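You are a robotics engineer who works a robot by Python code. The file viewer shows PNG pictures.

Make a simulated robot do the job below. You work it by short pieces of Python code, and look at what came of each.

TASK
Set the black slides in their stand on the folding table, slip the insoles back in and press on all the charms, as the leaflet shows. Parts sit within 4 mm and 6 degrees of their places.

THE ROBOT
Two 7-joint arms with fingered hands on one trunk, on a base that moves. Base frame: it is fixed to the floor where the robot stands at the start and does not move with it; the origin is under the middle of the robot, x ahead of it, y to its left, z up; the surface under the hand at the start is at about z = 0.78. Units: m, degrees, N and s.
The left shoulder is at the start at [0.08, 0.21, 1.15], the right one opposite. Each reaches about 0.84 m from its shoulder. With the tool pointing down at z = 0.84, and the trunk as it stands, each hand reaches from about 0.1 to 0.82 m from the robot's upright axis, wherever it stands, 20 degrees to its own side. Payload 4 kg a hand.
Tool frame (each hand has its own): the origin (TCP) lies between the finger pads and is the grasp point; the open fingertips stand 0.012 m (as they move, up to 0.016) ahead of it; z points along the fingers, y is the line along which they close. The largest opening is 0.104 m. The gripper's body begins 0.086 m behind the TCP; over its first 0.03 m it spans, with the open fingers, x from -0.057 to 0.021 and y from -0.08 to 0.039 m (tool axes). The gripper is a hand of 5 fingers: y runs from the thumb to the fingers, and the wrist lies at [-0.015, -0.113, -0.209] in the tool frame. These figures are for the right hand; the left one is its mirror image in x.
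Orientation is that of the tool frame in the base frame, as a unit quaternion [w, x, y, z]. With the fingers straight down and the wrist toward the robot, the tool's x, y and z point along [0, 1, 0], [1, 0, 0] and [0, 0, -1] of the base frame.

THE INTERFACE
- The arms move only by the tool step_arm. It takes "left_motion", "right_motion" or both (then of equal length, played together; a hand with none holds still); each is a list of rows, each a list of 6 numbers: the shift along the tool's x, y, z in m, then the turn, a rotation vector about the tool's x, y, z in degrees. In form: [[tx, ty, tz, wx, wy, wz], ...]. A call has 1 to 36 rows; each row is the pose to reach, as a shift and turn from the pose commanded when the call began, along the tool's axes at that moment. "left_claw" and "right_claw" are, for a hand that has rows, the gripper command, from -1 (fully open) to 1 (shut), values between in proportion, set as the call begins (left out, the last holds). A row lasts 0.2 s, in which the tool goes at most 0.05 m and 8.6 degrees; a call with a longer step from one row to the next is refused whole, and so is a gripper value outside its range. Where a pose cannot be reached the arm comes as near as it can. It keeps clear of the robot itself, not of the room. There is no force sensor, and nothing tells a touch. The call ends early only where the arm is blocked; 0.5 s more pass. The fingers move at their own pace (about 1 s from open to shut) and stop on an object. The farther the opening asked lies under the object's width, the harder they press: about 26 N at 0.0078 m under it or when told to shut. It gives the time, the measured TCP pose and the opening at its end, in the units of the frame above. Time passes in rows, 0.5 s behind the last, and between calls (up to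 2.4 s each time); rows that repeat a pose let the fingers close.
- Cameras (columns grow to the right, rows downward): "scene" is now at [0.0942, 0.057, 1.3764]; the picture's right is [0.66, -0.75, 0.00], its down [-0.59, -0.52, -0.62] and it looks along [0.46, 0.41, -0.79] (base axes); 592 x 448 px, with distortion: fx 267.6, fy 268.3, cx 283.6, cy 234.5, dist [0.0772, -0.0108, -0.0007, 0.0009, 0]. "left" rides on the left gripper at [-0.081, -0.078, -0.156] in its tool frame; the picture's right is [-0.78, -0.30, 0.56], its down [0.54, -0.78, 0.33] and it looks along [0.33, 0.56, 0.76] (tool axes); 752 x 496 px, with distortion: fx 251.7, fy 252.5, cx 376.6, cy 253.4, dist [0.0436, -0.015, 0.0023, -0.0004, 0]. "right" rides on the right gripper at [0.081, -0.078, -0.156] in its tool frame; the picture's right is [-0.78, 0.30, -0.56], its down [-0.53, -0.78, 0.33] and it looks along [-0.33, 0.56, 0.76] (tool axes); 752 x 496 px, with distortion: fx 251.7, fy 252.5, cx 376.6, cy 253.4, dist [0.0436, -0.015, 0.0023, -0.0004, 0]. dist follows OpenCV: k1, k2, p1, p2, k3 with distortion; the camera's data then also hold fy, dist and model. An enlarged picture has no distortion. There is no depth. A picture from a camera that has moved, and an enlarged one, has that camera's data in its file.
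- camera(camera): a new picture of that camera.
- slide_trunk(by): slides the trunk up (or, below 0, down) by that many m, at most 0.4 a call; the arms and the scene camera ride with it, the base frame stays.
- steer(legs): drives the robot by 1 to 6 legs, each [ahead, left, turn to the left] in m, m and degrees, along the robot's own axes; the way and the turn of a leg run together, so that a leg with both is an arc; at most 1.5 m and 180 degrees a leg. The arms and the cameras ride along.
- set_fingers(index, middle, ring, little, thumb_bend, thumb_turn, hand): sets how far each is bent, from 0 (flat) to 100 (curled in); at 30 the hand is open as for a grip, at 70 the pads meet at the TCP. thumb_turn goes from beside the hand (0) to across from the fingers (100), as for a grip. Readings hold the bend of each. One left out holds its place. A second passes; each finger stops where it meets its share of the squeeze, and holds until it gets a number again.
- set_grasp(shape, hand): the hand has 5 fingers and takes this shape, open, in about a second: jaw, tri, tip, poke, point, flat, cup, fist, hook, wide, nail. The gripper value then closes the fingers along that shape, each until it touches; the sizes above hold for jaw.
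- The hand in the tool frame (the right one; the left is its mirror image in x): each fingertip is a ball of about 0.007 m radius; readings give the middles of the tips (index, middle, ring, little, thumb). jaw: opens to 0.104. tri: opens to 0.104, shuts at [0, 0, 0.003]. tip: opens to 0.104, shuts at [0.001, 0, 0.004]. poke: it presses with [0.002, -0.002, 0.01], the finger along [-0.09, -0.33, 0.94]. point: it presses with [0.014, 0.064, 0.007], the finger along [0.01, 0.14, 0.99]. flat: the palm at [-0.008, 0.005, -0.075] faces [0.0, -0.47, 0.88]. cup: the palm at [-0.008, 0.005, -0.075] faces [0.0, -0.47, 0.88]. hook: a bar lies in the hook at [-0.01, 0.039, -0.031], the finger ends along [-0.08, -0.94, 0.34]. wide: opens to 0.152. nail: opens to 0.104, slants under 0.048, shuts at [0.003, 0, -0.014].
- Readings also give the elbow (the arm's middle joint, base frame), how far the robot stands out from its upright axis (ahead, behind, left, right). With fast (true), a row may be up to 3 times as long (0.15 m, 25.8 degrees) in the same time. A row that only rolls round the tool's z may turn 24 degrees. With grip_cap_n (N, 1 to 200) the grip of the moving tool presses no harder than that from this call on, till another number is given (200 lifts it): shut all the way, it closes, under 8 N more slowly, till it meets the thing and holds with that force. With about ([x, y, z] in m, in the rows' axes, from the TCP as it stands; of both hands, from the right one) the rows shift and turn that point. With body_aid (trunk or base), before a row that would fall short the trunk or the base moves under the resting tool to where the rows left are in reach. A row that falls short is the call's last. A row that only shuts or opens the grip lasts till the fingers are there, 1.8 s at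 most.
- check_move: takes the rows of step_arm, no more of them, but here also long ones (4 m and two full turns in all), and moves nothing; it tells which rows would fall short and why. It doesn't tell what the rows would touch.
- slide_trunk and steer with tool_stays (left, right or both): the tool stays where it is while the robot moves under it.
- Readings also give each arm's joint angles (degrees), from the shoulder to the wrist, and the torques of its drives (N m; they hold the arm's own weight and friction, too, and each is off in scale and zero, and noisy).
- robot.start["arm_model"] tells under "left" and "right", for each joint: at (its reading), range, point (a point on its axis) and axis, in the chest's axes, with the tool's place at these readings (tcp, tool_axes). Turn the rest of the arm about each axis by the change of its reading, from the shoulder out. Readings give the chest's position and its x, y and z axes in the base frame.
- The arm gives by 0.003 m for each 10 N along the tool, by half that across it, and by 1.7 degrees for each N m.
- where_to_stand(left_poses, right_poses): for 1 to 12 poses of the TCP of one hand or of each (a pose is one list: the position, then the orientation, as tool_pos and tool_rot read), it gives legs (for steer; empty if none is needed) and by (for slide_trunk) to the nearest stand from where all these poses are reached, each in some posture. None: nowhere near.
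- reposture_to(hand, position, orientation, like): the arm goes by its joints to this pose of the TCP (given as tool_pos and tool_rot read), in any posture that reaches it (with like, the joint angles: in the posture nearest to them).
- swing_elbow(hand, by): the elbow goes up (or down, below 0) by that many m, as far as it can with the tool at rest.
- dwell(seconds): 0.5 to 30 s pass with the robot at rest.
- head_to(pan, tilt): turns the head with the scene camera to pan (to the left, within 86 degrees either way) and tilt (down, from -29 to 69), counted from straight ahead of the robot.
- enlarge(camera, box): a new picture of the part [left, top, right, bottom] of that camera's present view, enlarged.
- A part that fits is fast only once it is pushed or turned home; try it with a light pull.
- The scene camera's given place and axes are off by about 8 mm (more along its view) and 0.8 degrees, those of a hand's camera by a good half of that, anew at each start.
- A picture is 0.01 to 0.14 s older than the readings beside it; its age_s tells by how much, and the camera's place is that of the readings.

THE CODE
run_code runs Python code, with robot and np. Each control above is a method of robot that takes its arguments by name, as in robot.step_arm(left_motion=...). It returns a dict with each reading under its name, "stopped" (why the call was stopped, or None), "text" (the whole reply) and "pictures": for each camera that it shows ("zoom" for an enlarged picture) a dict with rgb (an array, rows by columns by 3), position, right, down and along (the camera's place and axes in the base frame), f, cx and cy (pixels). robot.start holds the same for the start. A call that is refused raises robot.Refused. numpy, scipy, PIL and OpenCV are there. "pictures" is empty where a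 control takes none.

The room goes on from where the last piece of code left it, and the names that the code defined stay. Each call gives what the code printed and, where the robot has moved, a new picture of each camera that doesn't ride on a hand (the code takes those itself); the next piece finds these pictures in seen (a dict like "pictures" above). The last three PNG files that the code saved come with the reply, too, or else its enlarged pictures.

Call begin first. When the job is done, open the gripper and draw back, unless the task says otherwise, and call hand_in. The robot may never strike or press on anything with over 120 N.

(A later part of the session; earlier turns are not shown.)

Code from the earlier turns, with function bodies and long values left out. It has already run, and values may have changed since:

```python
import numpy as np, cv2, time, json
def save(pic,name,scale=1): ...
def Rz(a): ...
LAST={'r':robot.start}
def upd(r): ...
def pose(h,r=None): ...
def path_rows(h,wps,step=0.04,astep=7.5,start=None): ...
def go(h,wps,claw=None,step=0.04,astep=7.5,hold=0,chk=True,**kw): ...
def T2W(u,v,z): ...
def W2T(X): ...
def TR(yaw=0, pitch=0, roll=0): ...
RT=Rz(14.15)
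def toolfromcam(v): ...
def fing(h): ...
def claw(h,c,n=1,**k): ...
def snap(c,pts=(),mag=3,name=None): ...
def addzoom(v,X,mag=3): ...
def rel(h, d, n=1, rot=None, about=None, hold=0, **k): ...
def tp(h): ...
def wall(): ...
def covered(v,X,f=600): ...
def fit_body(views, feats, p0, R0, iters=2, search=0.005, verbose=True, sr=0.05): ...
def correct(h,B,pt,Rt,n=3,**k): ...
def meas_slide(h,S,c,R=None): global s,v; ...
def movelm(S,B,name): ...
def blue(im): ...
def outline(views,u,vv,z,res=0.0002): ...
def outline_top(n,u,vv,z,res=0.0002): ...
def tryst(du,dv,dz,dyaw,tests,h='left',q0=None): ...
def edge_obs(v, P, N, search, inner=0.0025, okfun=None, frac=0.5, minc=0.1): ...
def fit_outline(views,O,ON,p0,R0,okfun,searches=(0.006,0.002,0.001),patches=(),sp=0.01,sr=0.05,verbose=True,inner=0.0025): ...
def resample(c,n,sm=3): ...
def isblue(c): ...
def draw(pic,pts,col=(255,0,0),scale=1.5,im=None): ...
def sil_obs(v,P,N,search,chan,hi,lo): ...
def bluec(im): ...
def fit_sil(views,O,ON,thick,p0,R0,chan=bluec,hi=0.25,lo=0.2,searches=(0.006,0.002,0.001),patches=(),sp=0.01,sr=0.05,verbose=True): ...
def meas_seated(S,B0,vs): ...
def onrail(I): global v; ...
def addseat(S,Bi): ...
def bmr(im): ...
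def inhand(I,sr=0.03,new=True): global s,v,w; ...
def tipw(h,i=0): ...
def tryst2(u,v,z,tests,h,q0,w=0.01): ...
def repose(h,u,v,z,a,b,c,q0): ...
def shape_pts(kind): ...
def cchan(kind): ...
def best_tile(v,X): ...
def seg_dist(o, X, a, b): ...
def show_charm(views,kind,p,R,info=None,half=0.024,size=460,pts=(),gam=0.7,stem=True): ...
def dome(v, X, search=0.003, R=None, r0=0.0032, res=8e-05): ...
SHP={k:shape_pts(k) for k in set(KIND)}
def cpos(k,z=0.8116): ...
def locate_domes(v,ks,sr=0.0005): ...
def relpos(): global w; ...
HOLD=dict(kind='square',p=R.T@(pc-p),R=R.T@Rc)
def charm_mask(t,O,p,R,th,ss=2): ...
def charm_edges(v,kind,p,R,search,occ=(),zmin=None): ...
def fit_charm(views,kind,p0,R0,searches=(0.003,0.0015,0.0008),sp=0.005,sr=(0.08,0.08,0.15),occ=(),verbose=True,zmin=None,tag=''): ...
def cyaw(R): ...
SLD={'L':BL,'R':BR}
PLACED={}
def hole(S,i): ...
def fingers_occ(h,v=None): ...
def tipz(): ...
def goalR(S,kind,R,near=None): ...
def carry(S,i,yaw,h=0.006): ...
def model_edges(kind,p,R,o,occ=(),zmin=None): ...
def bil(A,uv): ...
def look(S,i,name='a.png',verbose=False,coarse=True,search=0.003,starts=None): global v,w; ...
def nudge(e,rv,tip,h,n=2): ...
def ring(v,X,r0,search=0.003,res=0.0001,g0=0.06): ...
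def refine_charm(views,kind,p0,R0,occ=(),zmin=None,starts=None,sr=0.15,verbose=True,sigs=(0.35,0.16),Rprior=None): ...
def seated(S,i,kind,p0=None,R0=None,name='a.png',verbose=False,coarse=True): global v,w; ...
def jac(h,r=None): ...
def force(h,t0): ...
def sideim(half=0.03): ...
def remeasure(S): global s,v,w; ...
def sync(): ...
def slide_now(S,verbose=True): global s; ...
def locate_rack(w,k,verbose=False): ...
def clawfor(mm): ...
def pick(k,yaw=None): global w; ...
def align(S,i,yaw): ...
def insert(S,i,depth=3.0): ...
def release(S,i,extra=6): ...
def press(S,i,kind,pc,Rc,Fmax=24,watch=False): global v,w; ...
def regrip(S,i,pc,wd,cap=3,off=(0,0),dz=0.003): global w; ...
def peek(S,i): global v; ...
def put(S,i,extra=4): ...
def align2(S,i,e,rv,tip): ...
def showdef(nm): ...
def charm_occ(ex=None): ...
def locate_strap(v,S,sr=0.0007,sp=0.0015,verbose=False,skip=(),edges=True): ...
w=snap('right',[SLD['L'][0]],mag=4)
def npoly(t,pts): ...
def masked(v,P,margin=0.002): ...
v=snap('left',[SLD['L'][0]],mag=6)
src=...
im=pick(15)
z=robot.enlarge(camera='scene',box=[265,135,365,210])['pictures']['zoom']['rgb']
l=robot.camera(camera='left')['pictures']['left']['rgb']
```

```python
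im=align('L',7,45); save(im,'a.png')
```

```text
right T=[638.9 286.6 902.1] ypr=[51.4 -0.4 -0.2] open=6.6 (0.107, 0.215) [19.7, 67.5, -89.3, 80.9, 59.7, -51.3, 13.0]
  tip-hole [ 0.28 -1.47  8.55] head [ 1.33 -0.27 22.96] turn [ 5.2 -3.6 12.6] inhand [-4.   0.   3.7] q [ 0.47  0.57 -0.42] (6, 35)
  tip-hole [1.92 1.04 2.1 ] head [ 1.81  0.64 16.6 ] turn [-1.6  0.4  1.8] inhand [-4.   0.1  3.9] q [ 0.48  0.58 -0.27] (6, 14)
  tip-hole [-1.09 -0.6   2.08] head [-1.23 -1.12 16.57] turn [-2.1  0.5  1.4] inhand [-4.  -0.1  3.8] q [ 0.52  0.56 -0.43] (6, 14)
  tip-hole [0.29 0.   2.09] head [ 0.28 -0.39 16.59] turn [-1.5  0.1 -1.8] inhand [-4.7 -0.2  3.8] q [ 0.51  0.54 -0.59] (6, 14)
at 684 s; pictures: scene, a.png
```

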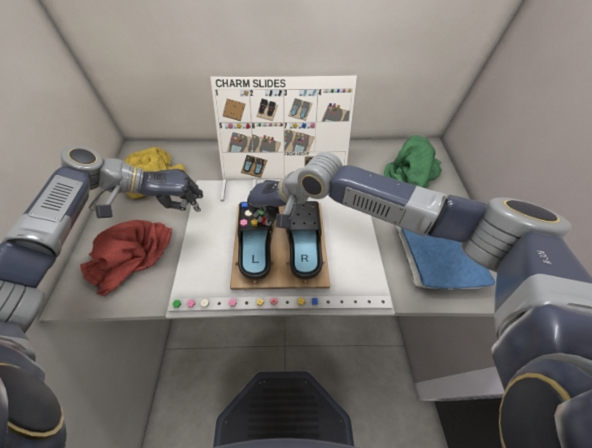

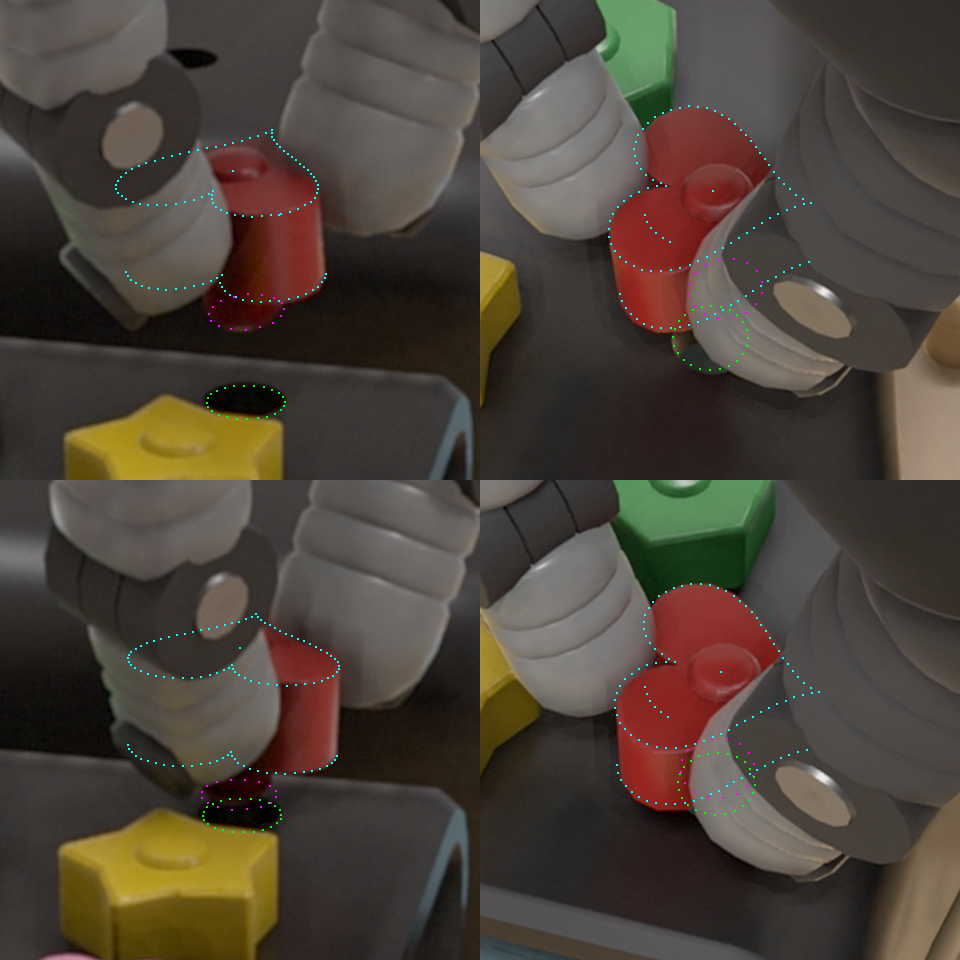

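```python
src='''
def clear(S,i):
    p,R=toolfromcam(w); F=np.array(LAST['r']['right_fingertips']); out={}
    for nm,j in (('index',0),('thumb',4)):
        c=p+R@F[j]; best=[]
        for k,d in PLACED.items():
            O=SHP[d['kind']][0]@d['R'].T+d['p']; best.append((round(float(np.linalg.norm(O[:,:2]-c[:2],axis=1).min()*1000),1),k[0]+str(k[1])))
        print(' ',nm,(W2T(c-hole(S,i))*1000).round(1),sorted(best)[:2])
'''
open('lib33.py','w').write(src); exec(src)
clear('L',7); print(tp('right')); fing('right')
save(np.vstack([w['tiles'][0]['rgb'],v['tiles'][0]['rgb']]),'a.png')
```

```text
index [-0.2 12.1 17. ] [(7.2, 'L6'), (20.0, 'L4')]
  thumb [-8.9 -9.7 16.6] [(30.7, 'L6'), (36.3, 'L4')]
right T=[636.4 286.8 896.3] ypr=[64.3  3.9 -1.3] open=7.4
right tip 0.0074 [65.0, 98.0, 99.0, 100.0, 67.0, 100.0] [  1.   10.9   3.8  -8.2  -2.8 -54.2 -24.9  -5.4 -62.3 -37.   -7.7 -67.3  -0.7 -12.5   2.6]
at 684 s; pictures: a.png
```

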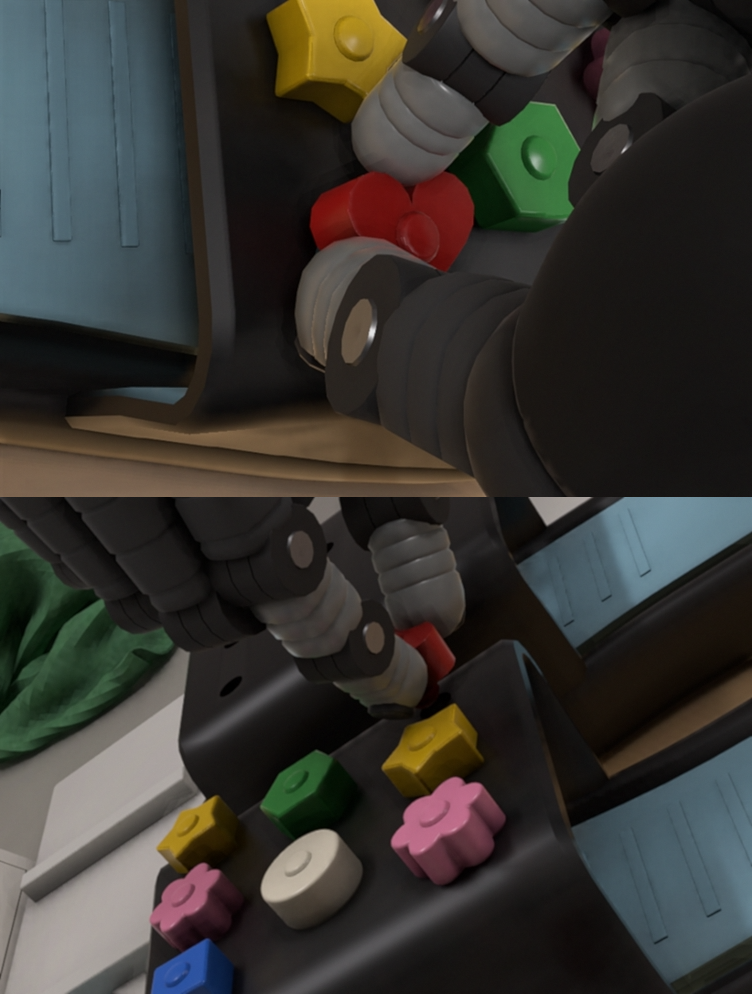

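```python
e,rv=insert('L',7,depth=2.5); clear('L',7); save(HOLD['im'],'a.png')
```

```text
tip-hole [-0.    0.18 -1.46] head [-0.15 -0.69 13.01] turn [-3.4  0.6  0.5] inhand [-4.5 -0.5  3.8] q [ 0.52  0.56 -0.61] (6, 14)
  F [-1.4 -1.9  4.8]
  index [ 0.  11.9 13.5] [(7.3, 'L6'), (19.8, 'L4')]
  thumb [-9.4 -9.6 13.1] [(30.8, 'L6'), (36.7, 'L4')]
at 685 s; pictures: scene, a.png
```

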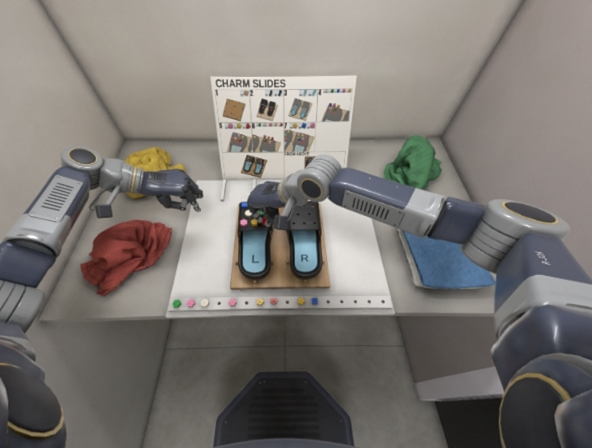

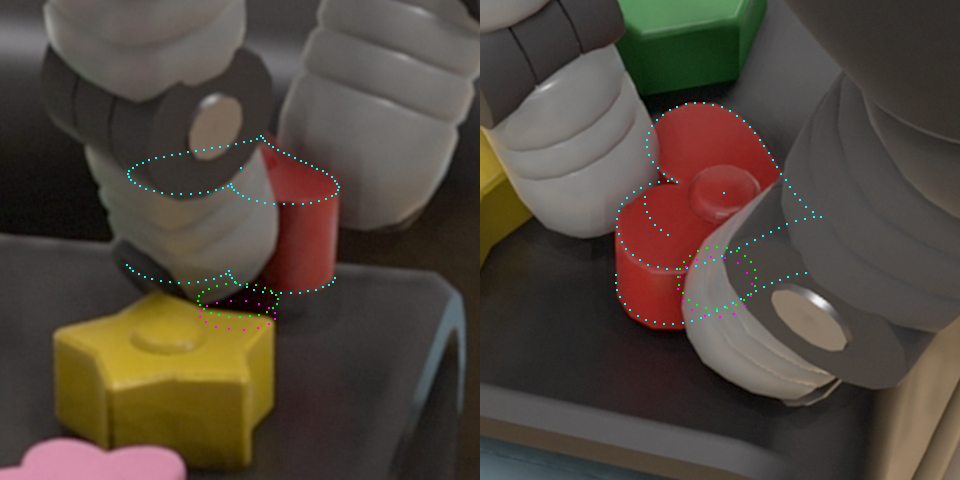

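```python
upd(robot.set_fingers(thumb_bend=62,hand='right')); fing('right')
w=snap('right',[hole('L',7)],mag=6); v=snap('left',[hole('L',7)],mag=6)
save(np.vstack([w['tiles'][0]['rgb'],v['tiles'][0]['rgb']]),'a.png')
```

```text
right fingers 0.0133 [66.0, 98.0, 100.0, 100.0, 62.0, 100.0] [  1.9   9.9   5.2  -8.2  -2.8 -54.2 -24.9  -5.4 -62.3 -35.7  -6.9 -68.   -0.7 -17.7   2.9]
at 686 s; pictures: scene, a.png
```

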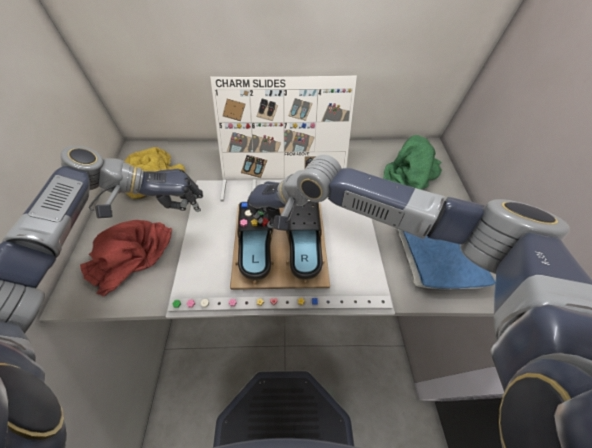

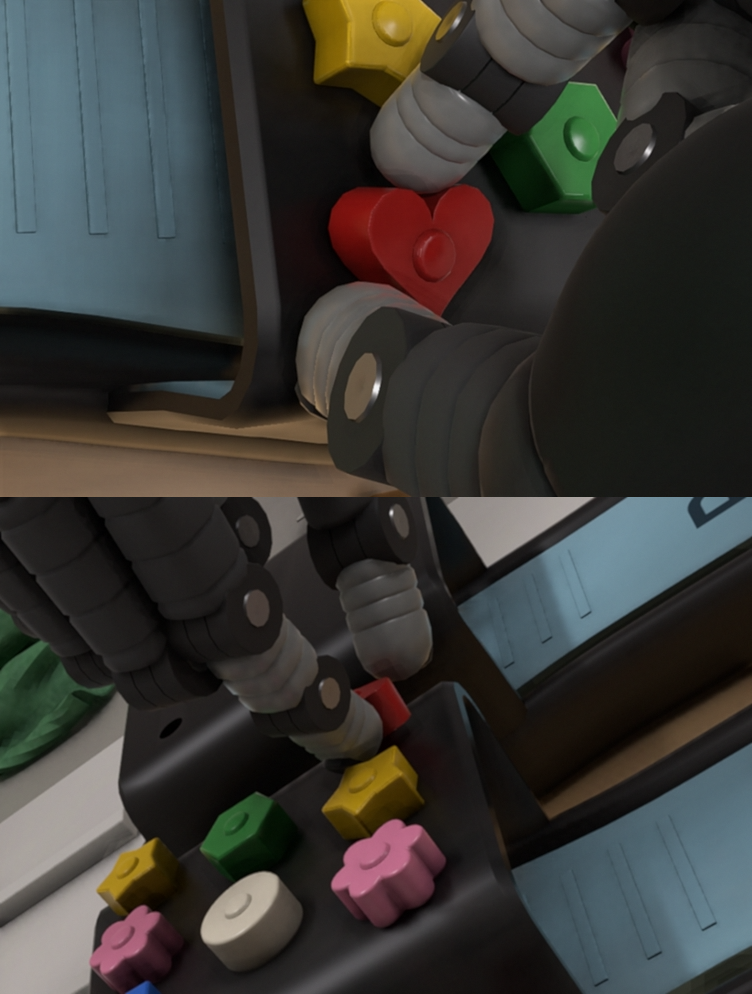

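```python
upd(robot.set_fingers(index=65,hand='right'))
rel('right',[0,0.001,0.004],n=2); rel('right',[0,0.002,0.008],n=2); rel('right',[0,0,0.028],n=3,hold=1)
pc,Rc,rv=seated('L',7,'heart',p0=hole('L',7)+[0,0,0.0095],R0=RT@Rz(cyaw(HOLD['Rc'])),name='a.png',verbose=True)
```

```text
loc left ['R0', 'R1', 'R2', 'R3', 'R5'] [0, 4, 1, 2, 3, 5, 6] [-0.36 -0.78  0.04] e [0.66 0.71 0.71 0.63 0.58] edge med 0.11 n=300
  loc right ['L4', 'L5', 'L6'] [4, 1, 3, 5, 6] [-0.8   0.61  0.05] e [0.14 0.07 0.08] edge med 0.16 n=291
 heart T= [639.65 284.69 885.62] yaw 2.7 tilt(u,v) [-0.7  0.8] n [53, 68] stem 0 med 0.16 inl 0.72
  refined T= [639.85 284.74 885.25] yaw 2.3 tilt(u,v) [0.  0.7] mism 0.01 scores [141.  141.1 141.  140.8 141. ] [0.69 0.66]
  L7 heart head [-0.34 -0.17  9.05] turn [ 0.7 -0.  -0.5] q [0.69 0.66 0.01] (7, 35)
at 691 s; pictures: scene, a.png
```

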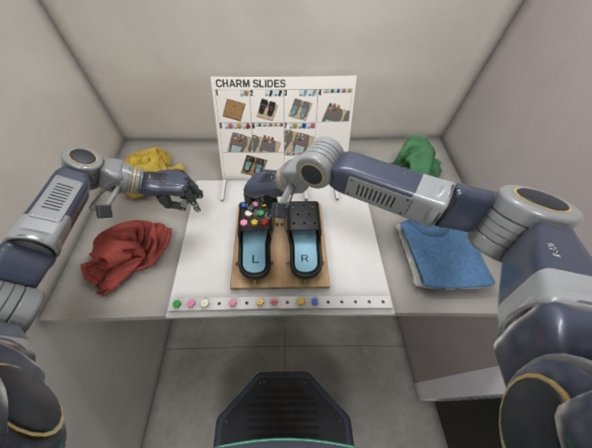

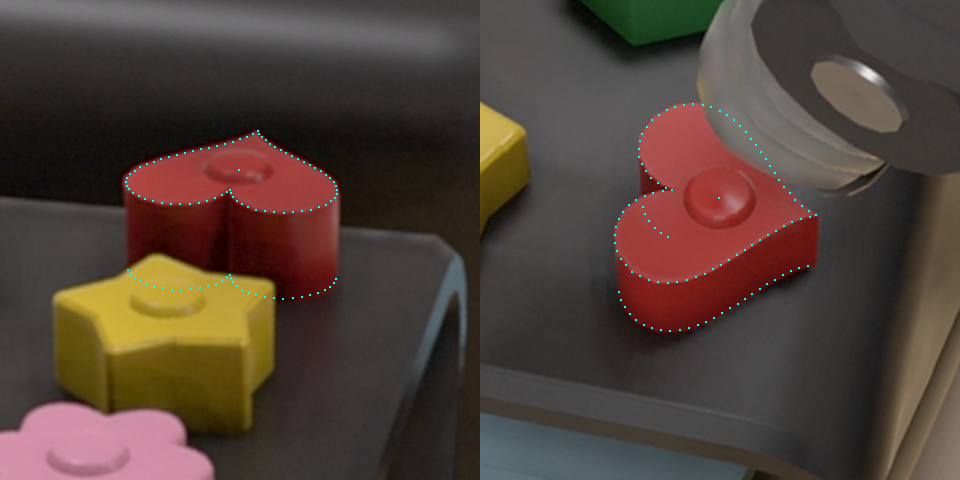

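```python
press('L',7,'heart',pc,Rc); save(HOLD['im'],'a.png')
p,R=pose('right')
for k,y in ((0,0),(0,60),(1,0),(2,45),(2,0),(4,0),(4,60),(7,-45),(7,45),(9,0),(6,0),(10,0)):
    P=cpos(k); Rt=TR(y)
    rows=path_rows('right',[(np.r_[P[:2],0.90],Rt,0.03),(P+[0,0,0.002],Rt,0.03)],0.04,7.5)
    print(k,y,robot.check_move(right_motion=rows[:36])['text'][:330])
print([j['range'] for j in robot.start['arm_model']['right']['joints']] if 'joints' in robot.start['arm_model']['right'] else robot.start['arm_model']['right'])
```

```text
press ['3N@1.2,0.9,-2.3', '8N@0.2,-0.9,-1.3', '13N@-0.6,0.5,-0.2', '19N@-0.3,0.7,-1.5', '25N@-0.0,1.0,-1.7'] tip [-0.   1.  -1.7]
  L7 heart head [-0.16 -0.04  9.18] turn [ 1.2 -0.4  0.1] q [0.67 0.67 0.11] (7, 35)
0 0 every row is in reach
right fingertips at the last pose, as now bent (base frame): [[0.315, 0.598, 0.81], [0.314, 0.586, 0.86], [0.314, 0.569, 0.868], [0.315, 0.557, 0.875], [0.31, 0.601, 0.854]]
0 60 every row is in reach
right fingertips at the last pose, as now bent (base frame): [[0.313, 0.597, 0.81], [0.322, 0.59, 0.86], [0.337, 0.582, 0.868], [0.348, 0.577, 0.875], [0.308, 0.594, 0.854]]
1 0 every row is in reach
right fingertips at the last pose, as now bent (base frame): [[0.323, 0.565, 0.81], [0.322, 0.553, 0.86], [0.322, 0.536, 0.868], [0.323, 0.524, 0.875], [0.318, 0.568, 0.854]]
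2 45 every row is in reach
right fingertips at the last pose, as now bent (base frame): [[0.33, 0.531, 0.81], [0.337, 0.522, 0.86], [0.349, 0.511, 0.868], [0.358, 0.503, 0.875], [0.324, 0.53, 0.854]]
2 0 every row is in reach
right fingertips at the last pose, as now bent (base frame): [[0.332, 0.532, 0.81], [0.33, 0.52, 0.86], [0.33, 0.504, 0.868], [0.331, 0.491, 0.875], [0.327, 0.535, 0.854]]
4 0 every row is in reach
right fingertips at the last pose, as now bent (base frame): [[0.348, 0.466, 0.81], [0.347, 0.454, 0.86], [0.347, 0.438, 0.868], [0.347, 0.426, 0.875], [0.343, 0.469, 0.854]]
4 60 every row is in reach
right fingertips at the last pose, as now bent (base frame): [[0.346, 0.465, 0.81], [0.355, 0.458, 0.86], [0.369, 0.45, 0.868], [0.38, 0.445, 0.875], [0.341, 0.462, 0.854]]
7 -45 every row is in reach
right fingertips at the last pose, as now bent (base frame): [[0.374, 0.366, 0.81], [0.365, 0.359, 0.86], [0.353, 0.347, 0.868], [0.345, 0.338, 0.875], [0.372, 0.371, 0.854]]
7 45 every row is in reach
right fingertips at the last pose, as now bent (base frame): [[0.371, 0.367, 0.81], [0.378, 0.358, 0.86], [0.39, 0.346, 0.868], [0.399, 0.338, 0.875], [0.365, 0.365, 0.854]]
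9 0 every row is in reach
right fingertips at the last pose, as now bent (base frame): [[0.389, 0.301, 0.81], [0.388, 0.289, 0.86], [0.388, 0.273, 0.868], [0.389, 0.261, 0.875], [0.384, 0.304, 0.854]]
6 0 every row is in reach
right fingertips at the last pose, as now bent (base frame): [[0.364, 0.4, 0.81], [0.363, 0.388, 0.86], [0.363, 0.372, 0.868], [0.364, 0.36, 0.875], [0.359, 0.403, 0.854]]
10 0 every row is in reach
right fingertips at the last pose, as now bent (base frame): [[0.397, 0.268, 0.81], [0.396, 0.256, 0.86], [0.396, 0.24, 0.868], [0.397, 0.228, 0.875], [0.392, 0.271, 0.854]]
{'at': [-44.55, 68.55, 2.0, 78.95, -29.29, -115.3, 22.98], 'range': [[-107.0, 107.0], [-66.0, 124.0], [-147.0, 147.0], [2.0, 147.0], [-164.0, 164.0], [-115.0, 115.0], [-172.0, 172.0]], 'point': [[0.0775, -0.2123, 0.0699], [0.0776, -0.2122, -0.0001], [0.1374, -0.1534, -0.0328], [0.2712, -0.0207, -0.1277], [0.2981, 0.001, -0.0359], [0.3807, 0.0726, 0.1363], [0.423, 0.0727, 0.0806]], 'axis': [[0.0021, 0.0019, -1.0], [0.7015, -0.7126, 0.0001], [0.664, 0.6537, -0.363], [0.6921, -0.7211, -0.0324], [0.4049, 0.3507, 0.8444], [0.3113, -0.9212, 0.2334], [0.6042, 0.0023, -0.7968]], 'slides': [False, False, False, False, False, False, False], 'tcp': [0.4948, 0.0882, -0.0725], 'tool_axes': [[-0.0003, 1.0, 0.0027], [1.0, 0.0003, 0.003], [0.003, 0.0027, -1.0]]}
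at 701 s; pictures: scene, a.png
```

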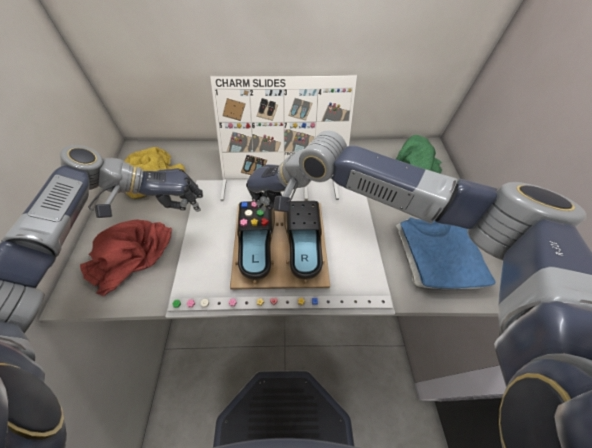

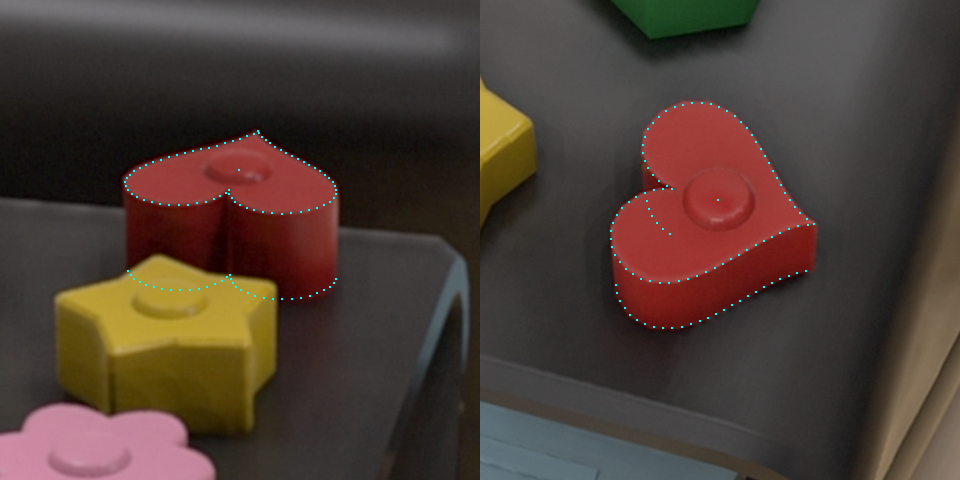

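```python
p,R=pose('right'); go('right',[(np.r_[p[:2],0.93],R,0.03),(T2W(0.55,0.22,0.93),TR(20),0.03)],hold=1)
p,R=pose('left'); go('left',[(p+T2W(0,-0.02,0.04),R,0.02),(p+T2W(0,-0.07,0.04),R,0.02)],hold=1); print(tp('left'),wall())
im=pick(7); save(im,'a.png')
slide_now('L'); slide_now('R')
v=snap('left',[SLD['R'][0]],mag=6); locate_strap(v,'R',verbose=True); print('cam',W2T(v['position']).round(3)); save(v['tiles'][0]['rgb'],'c.png')
```

```text
left T=[670.8 392.  943.7] ypr=[-80.1  22.1  -0.1] open=0.2 (0.11, 0.17)
!! right stopped None err mm [-3.1 -0.2 -1. ]
 over 7 heart (0.109, 0.317) [-12.8, 70.4, -110.5, 92.0, 54.2, -105.9, 157.2]
  to go [ -0.6  -1.2 -10.7] charm off its slot [0.  0.1] yaw -0.2 n 3 [69] inl 0.88
  to go [-1.3 -0.3 -6.4] charm off its slot [0.1 0.3] yaw 0.3 n 2 [73] inl 0.93
  to go [ 0.8  2.2 -0.9] charm off its slot [0.  0.1] yaw 0.1 n 2 [72] inl 0.92
  to go [ 0.3  1.3 -0.9] charm off its slot [0.  0.2] yaw 0.3 n 2 [73] inl 0.92
right tip 0.0129 [65.0, 100.0, 100.0, 100.0, 65.0, 100.0] [  1.7  11.8   4.1  -7.9  -1.6 -58.7 -25.4  -4.6 -64.6 -36.8  -5.6 -71.4   1.1 -13.5   1.4]
  held [-1.8 -1.8  2.2] yaw -4.0 inl 1.00 [40]
slide L [669.65 313.92] yaw 1.82 n=8 maxerr 0.33
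slide R [668.89 180.61] yaw -0.01 n=6 maxerr 0.10
  loc left ['R0', 'R1', 'R2', 'R3', 'R4', 'R5', 'R6', 'R7'] [] [-1.46  0.21  0.66] e [0.03 0.01 0.01 0.02 0.   0.02 0.03 0.03] edge med 0.00 n=0
cam [0.569 0.512 1.061]
at 716 s; pictures: scene, a.png, c.png
```

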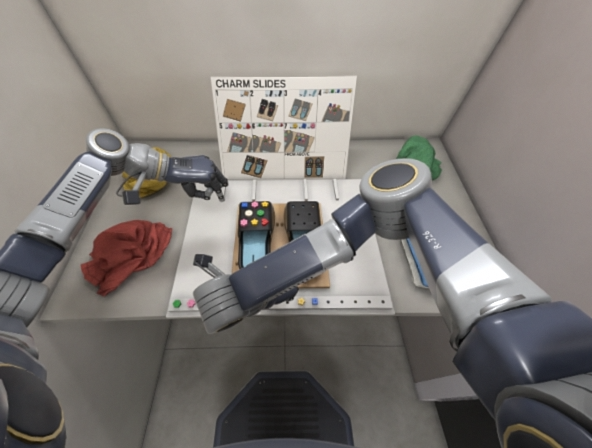

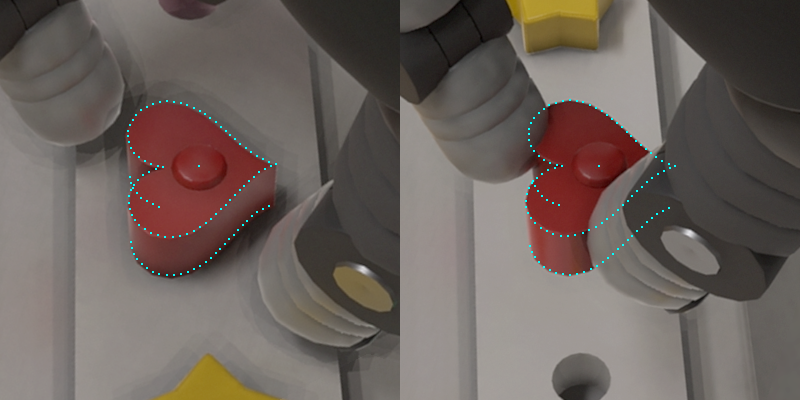

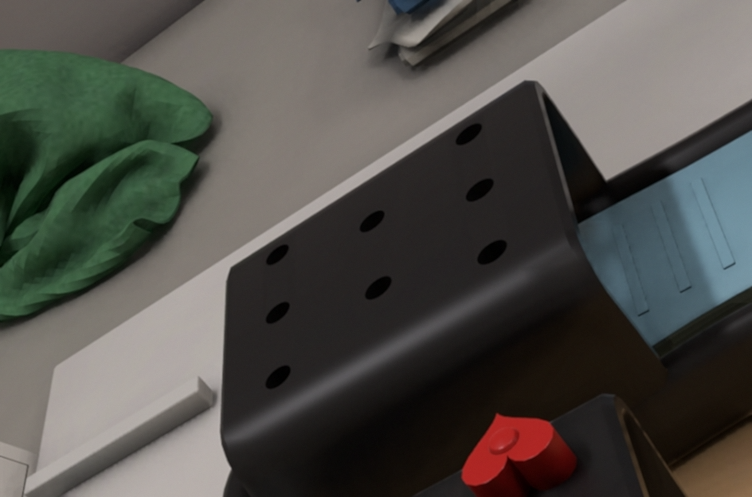

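```python
im=align('R',2,45); save(im,'a.png')
```

```text
right T=[698.6 154.6 901.1] ypr=[49.   0.2  0.7] open=8.6 (0.109, 0.149) [30.9, 88.1, -114.7, 73.5, 105.9, -29.1, -14.6]
  tip-hole [ 1.71 -1.6   6.31] head [ 1.98 -0.86 20.79] turn [ 3.1 -0.7 15.2] inhand [-4.3 -1.1  3.5] q [ 0.62  0.6  -0.02] (70, 70)
  tip-hole [-0.07  1.26  3.42] head [-0.04  0.94 17.92] turn [-1.3 -0.1  0.2] inhand [-4.4 -1.1  3.7] q [ 0.55  0.62 -0.04] (70, 70)
  tip-hole [-0.17  0.24  0.63] head [-0.08 -0.13 15.12] turn [-1.4 -0.3  0.1] inhand [-4.4 -1.1  3.6] q [ 0.54  0.62 -0.11] (70, 70)
at 724 s; pictures: scene, a.png
```

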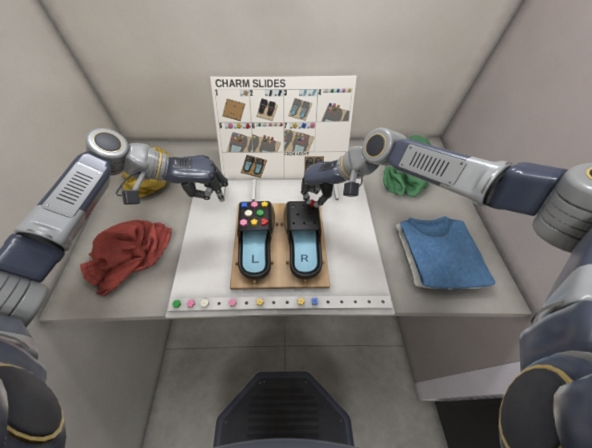

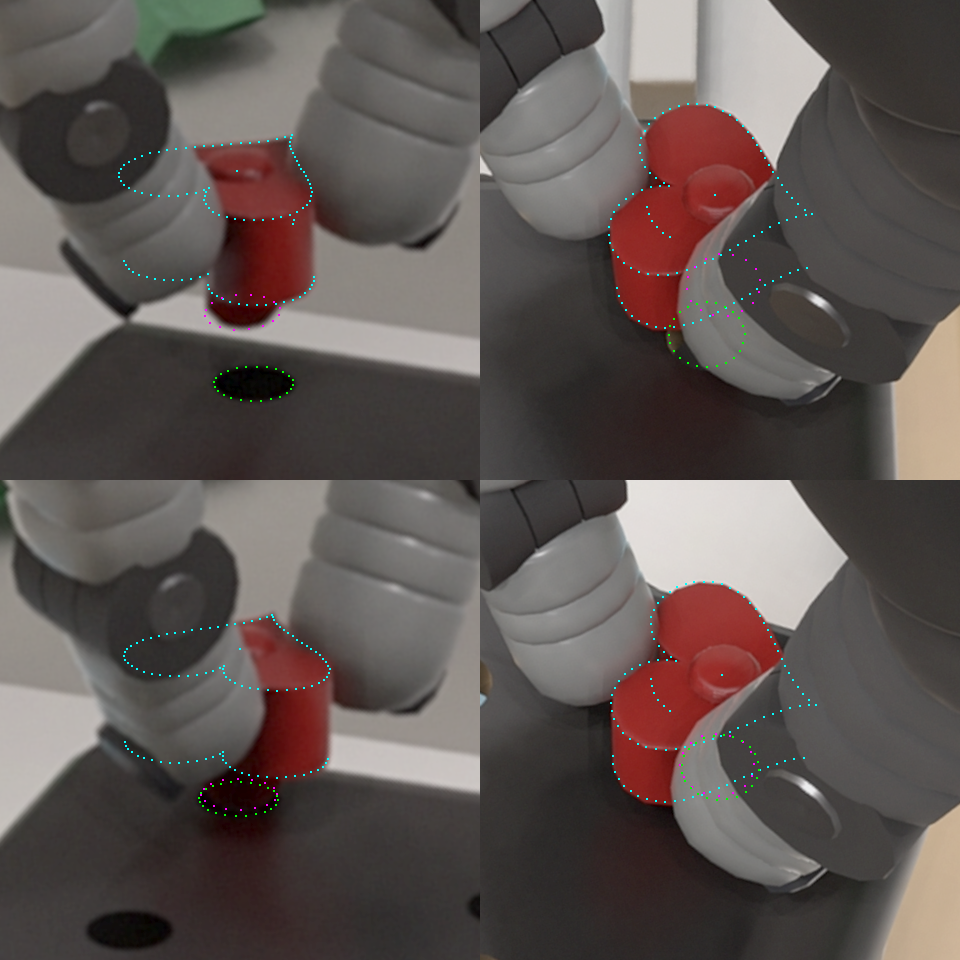

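```python
save(put('R',2,extra=-2),'a.png'); print(LAST['r']['right_joint angles'],wall())
```

```text
tip-hole [ 0.27 -0.1  -2.84] head [ 1.25 -0.9  11.61] turn [-3.3 -3.8 -3.3] inhand [-4.8 -0.8  3.6] q [ 0.53  0.59 -0.21] (70, 70)
  F [-0.7  0.5  0.7]
  tip-hole [ 0.44 -0.09 -3.31] head [ 1.29 -0.59 11.16] turn [-2.  -3.4  0.5] inhand [-4.9 -0.8  4. ] q [ 0.55  0.6  -0.18] (70, 70)
  R2 heart head [ 0.26 -0.17  8.79] turn [ 0.2 -0.3  3.3] q [0.64 0.63 0.03] (70, 70)
[34.0, 84.7, -103.6, 70.0, 116.0, -41.7, -38.2] (0.109, 0.141)
at 729 s; pictures: scene, a.png
```

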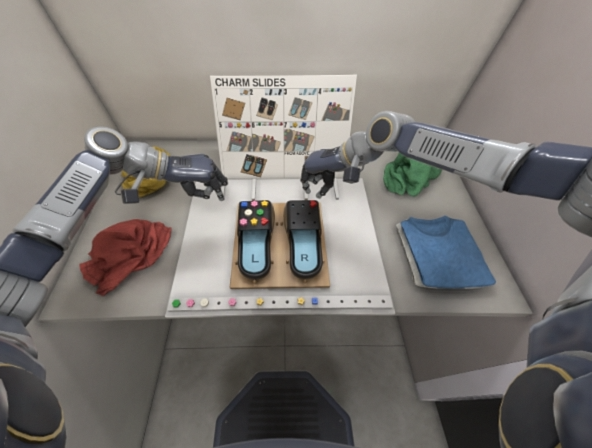

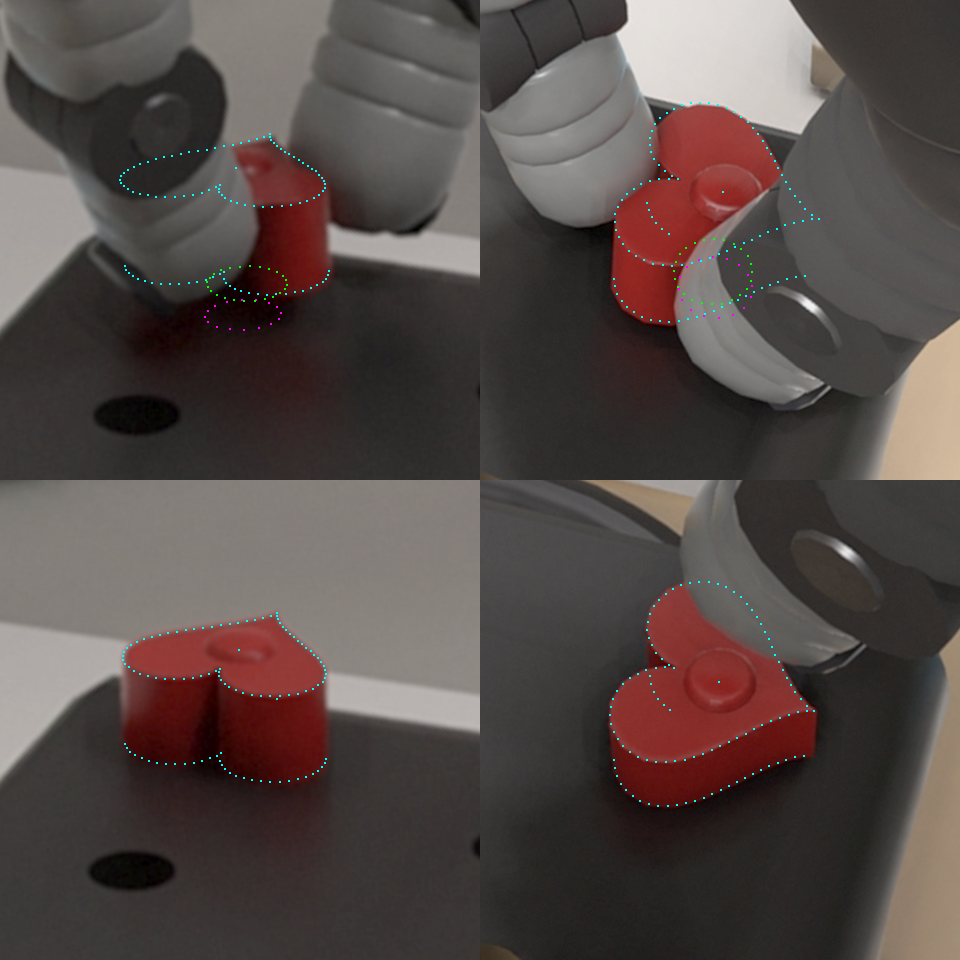

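```python
src='''
def reseat(S,i,cap=3):
    global w
    kind=HOLD['kind']; pc,Rc=HOLD['pc'],HOLD['Rc']
    def err():
        global w
        w=snap('right',[hole(S,i)],mag=6); addzoom(w,SLD[S][0],4); locate_strap(w,S,skip=[(S,i)])
        p,R=toolfromcam(w); return W2T(pc-(p+R@HOLD['p']))+[0,0,0.0007]
    e=err(); rel('right',e+[0,0,0.011],n=4,hold=1)
    e=err(); rel('right',e+[0,0,0.004],n=2,hold=1)
    e=err(); print('  regrip',(e*1000).round(1)); rel('right',e*[0.7,0.7,1],n=2,hold=1)
    claw('right',1,n=3,grip_cap_n=cap); fing('right'); rel('right',[0,0,0.001],n=1,hold=1)
    e,rv,tip=look(S,i,None,coarse=True)
    for it in range(2):
        if abs(rv[2])<1.2: break
        nudge(e*[0,0,1],rv*[0,0,0.8],tip,e[2],n=2); e,rv,tip=look(S,i,None,coarse=False)
    HOLD['last']=(e,rv,tip); return HOLD['im']
def release_soft(S,i):
    b=LAST['r']['right_bend']
    upd(robot.set_fingers(thumb_bend=b[4]-4,hand='right')); upd(robot.set_fingers(index=b[0]-1.5,hand='right'))
    rel('right',[0,0,0.012],n=3); rel('right',[0,0,0.028],n=3,hold=1)
    pc,Rc,rv=seated(S,i,HOLD['kind'],p0=hole(S,i)+[0,0,0.0092],R0=RT@Rz(cyaw(HOLD['Rc'])),name=None); HOLD['pc'],HOLD['Rc']=pc,Rc
    return pc,Rc,rv
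'''
open('lib34.py','w').write(src); exec(src)
im=reseat('R',2); e,rv,tip=HOLD['last']
if np.hypot(*e[:2])<1 and e[2]<-2: release_soft('R',2); im=np.vstack([im,HOLD['im']])
save(im,'a.png')
```

```text
regrip [-1.7 -0.3 -5.3]
right tip 0.0081 [67.0, 96.0, 98.0, 99.0, 66.0, 100.0] [  1.2   9.3   3.7  -9.2  -3.3 -51.3 -24.3  -6.7 -59.8 -36.   -6.5 -66.2   0.1 -13.1   3.2]
  tip-hole [-0.05 -0.   -4.92] head [-0.77 -0.96  9.53] turn [-3.8  2.8 -0.6] inhand [-5.  -1.4  4.3] q [ 0.53  0.58 -0.11] (70, 70)
  R2 heart head [-0.5  -0.4   8.82] turn [ 0.3  0.1 -0.3] q [0.66 0.66 0.01] (70, 70)
at 738 s; pictures: scene, a.png
```

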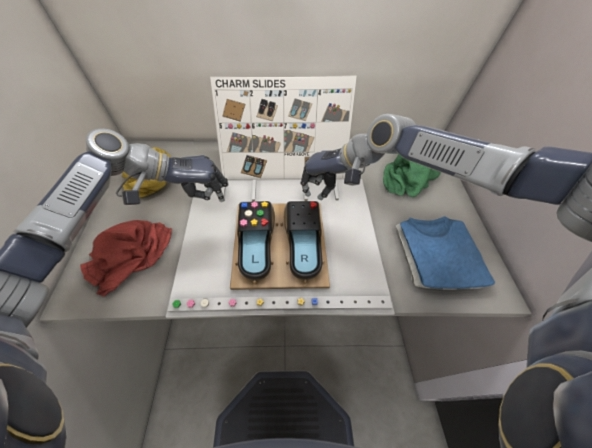

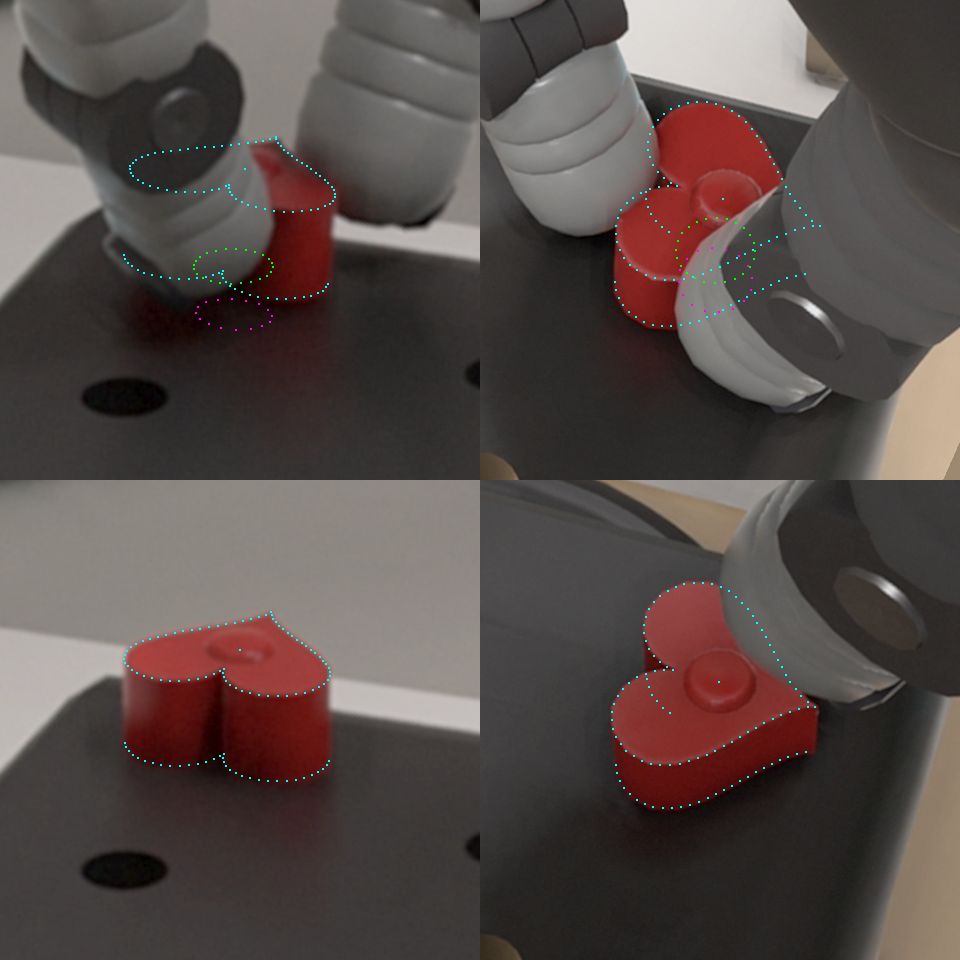

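```python
press('R',2,'heart',HOLD['pc'],HOLD['Rc']); save(HOLD['im'],'b.png')
p,R=pose('right'); go('right',[(np.r_[p[:2],0.93],R,0.03),(T2W(0.55,0.22,0.93),TR(30),0.03)],hold=1); print(LAST['r']['right_joint angles'],W2T(LAST['r']['right_elbow']).round(3))
im=pick(2,yaw=45); save(im,'a.png')
slide_now('L'); slide_now('R')
```

```text
press ['6N@0.7,1.4,-1.6', '11N@1.0,1.8,-2.1', '17N@1.1,0.9,-1.1', '23N@2.8,2.1,-1.0', '30N@1.2,0.1,-1.8'] tip [ 1.2  0.1 -1.8]
  R2 heart head [-0.16 -0.1   8.9 ] turn [ 0.5  0.1 -0.1] q [ 0.66  0.67 -0.03] (70, 70)
[26.9, 95.8, -116.6, 112.3, 43.4, -48.0, 79.5] [ 0.452 -0.12   1.274]
!! right stopped None err mm [ 1.2  0.8 -3. ]
 over 2 round (0.107, 0.315) [-14.9, 78.4, -115.5, 88.9, 36.1, -54.8, 85.5]
  to go [  1.3   2.4 -10.6] charm off its slot [-0.4 -0.2] yaw -0.0 n 0 [76] inl 0.79
  to go [-0.9 -0.1 -4.7] charm off its slot [-1.7  0.1] yaw 0.0 n 0 [59] inl 0.54
  to go [ 1.8 -0.4 -1. ] charm off its slot [-0.7  0.7] yaw 0.0 n 0 [52] inl 0.58
  to go [-0.5 -0.1  0.2] charm off its slot [-0.5 -0. ] yaw 0.0 n 0 [49] inl 0.61
right tip 0.0122 [64.0, 100.0, 100.0, 100.0, 65.0, 100.0] [  1.1  13.4   3.9  -7.7  -2.  -59.6 -25.1  -4.  -65.5 -36.6  -5.2 -71.6   0.1 -15.5   2.6]
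  held [-1.   1.   5.7] yaw -0.0 inl 0.96 [54]
slide L [669.61 313.91] yaw 1.85 n=8 maxerr 0.31
slide R [669.15 179.99] yaw -0.24 n=3 maxerr 0.03
at 762 s; pictures: scene, b.png, a.png
```

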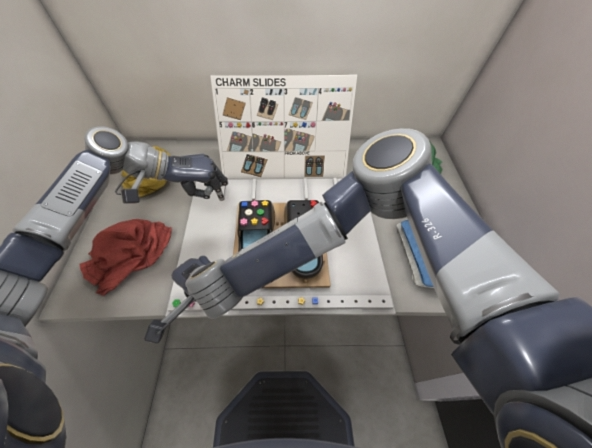

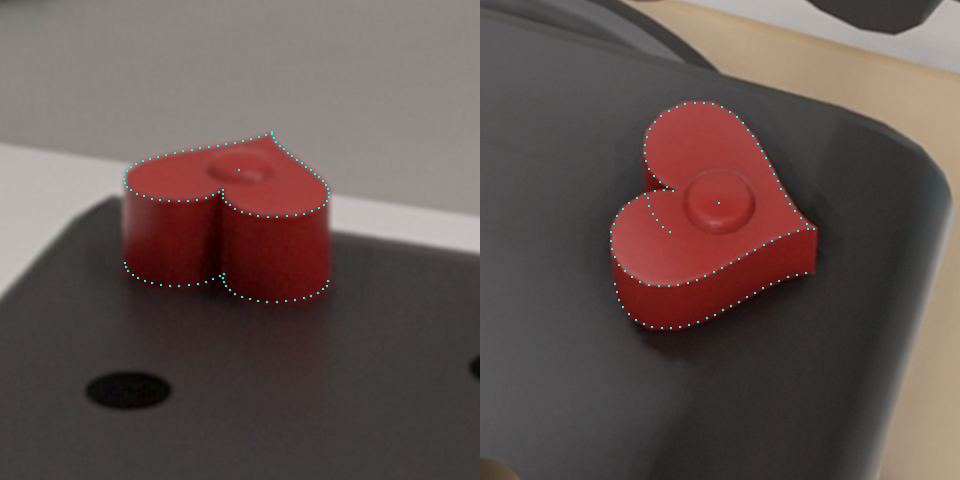

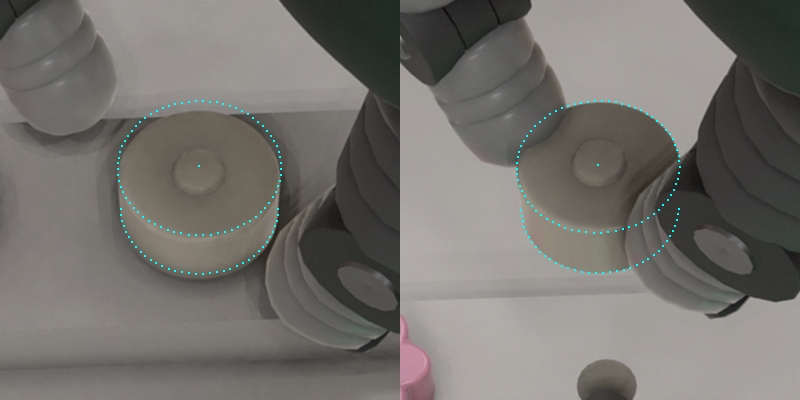

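```python
HOLD['p']=np.array([0.2,0.1,3.6])/1000
src=open('lib27.py').read().replace("def put(S,i,extra=4):","def put(S,i,extra=4,soft=True):").replace("release(S,i,extra=extra);","release_soft(S,i) if soft else release(S,i,extra=extra);")
open('lib35.py','w').write(src); exec(src)
im=align('R',4,45)
e,rv,tip=HOLD['last']
if np.hypot(*e[:2])<0.8: im=np.vstack([im[480:],put('R',4)])
save(im,'a.png')
```

```text
!! right stopped None err mm [ 3.8  0.5 -1.5]
right T=[666.8 163.4 902.4] ypr=[45.1  2.  -0.3] open=11.8 (0.109, 0.156) [29.5, 96.8, -125.9, 85.1, 91.0, -16.4, 13.5]
  tip-hole [-2.52 -0.08  7.79] head [-2.63 -0.11 22.28] turn [-0.1  0.4  0. ] inhand [0.3 0.2 4.1] q [ 0.42  0.6  -0.03] (61, 51)
  tip-hole [-0.21  0.03  2.02] head [-0.35 -0.09 16.52] turn [-0.5  0.5  0. ] inhand [0.3 0.2 4.1] q [ 0.5   0.62 -0.06] (61, 51)
  loc left ['R0', 'R1', 'R3', 'R5', 'R6', 'R7'] [2] [-1.53 -0.32  0.54] e [0.07 0.06 0.01 0.03 0.06 0.07] edge med 0.35 n=22
  tip-hole [-0.21  0.15 -2.3 ] head [-0.65  0.54 12.19] turn [ 1.6  1.7 -0. ] inhand [0.1 0.1 4.1] q [ 0.55  0.63 -0.08] (61, 51)
  F [-1.1 -1.3  2.5]
  loc left ['R0', 'R1', 'R3', 'R5', 'R6', 'R7'] [2] [-1.52 -0.37  0.53] e [0.08 0.06 0.   0.05 0.06 0.07] edge med 0.31 n=20
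  tip-hole [ 0.07  0.18 -3.31] head [-0.33  0.59 11.17] turn [ 1.6  1.6 -0. ] inhand [0.1 0.1 4.1] q [ 0.54  0.64 -0.19] (61, 51)
  R4 round head [-0.32 -0.33  8.69] turn [-0.   0.3  0. ] q [0.63 0.69 0.06] (61, 61)
at 774 s; pictures: scene, a.png
```

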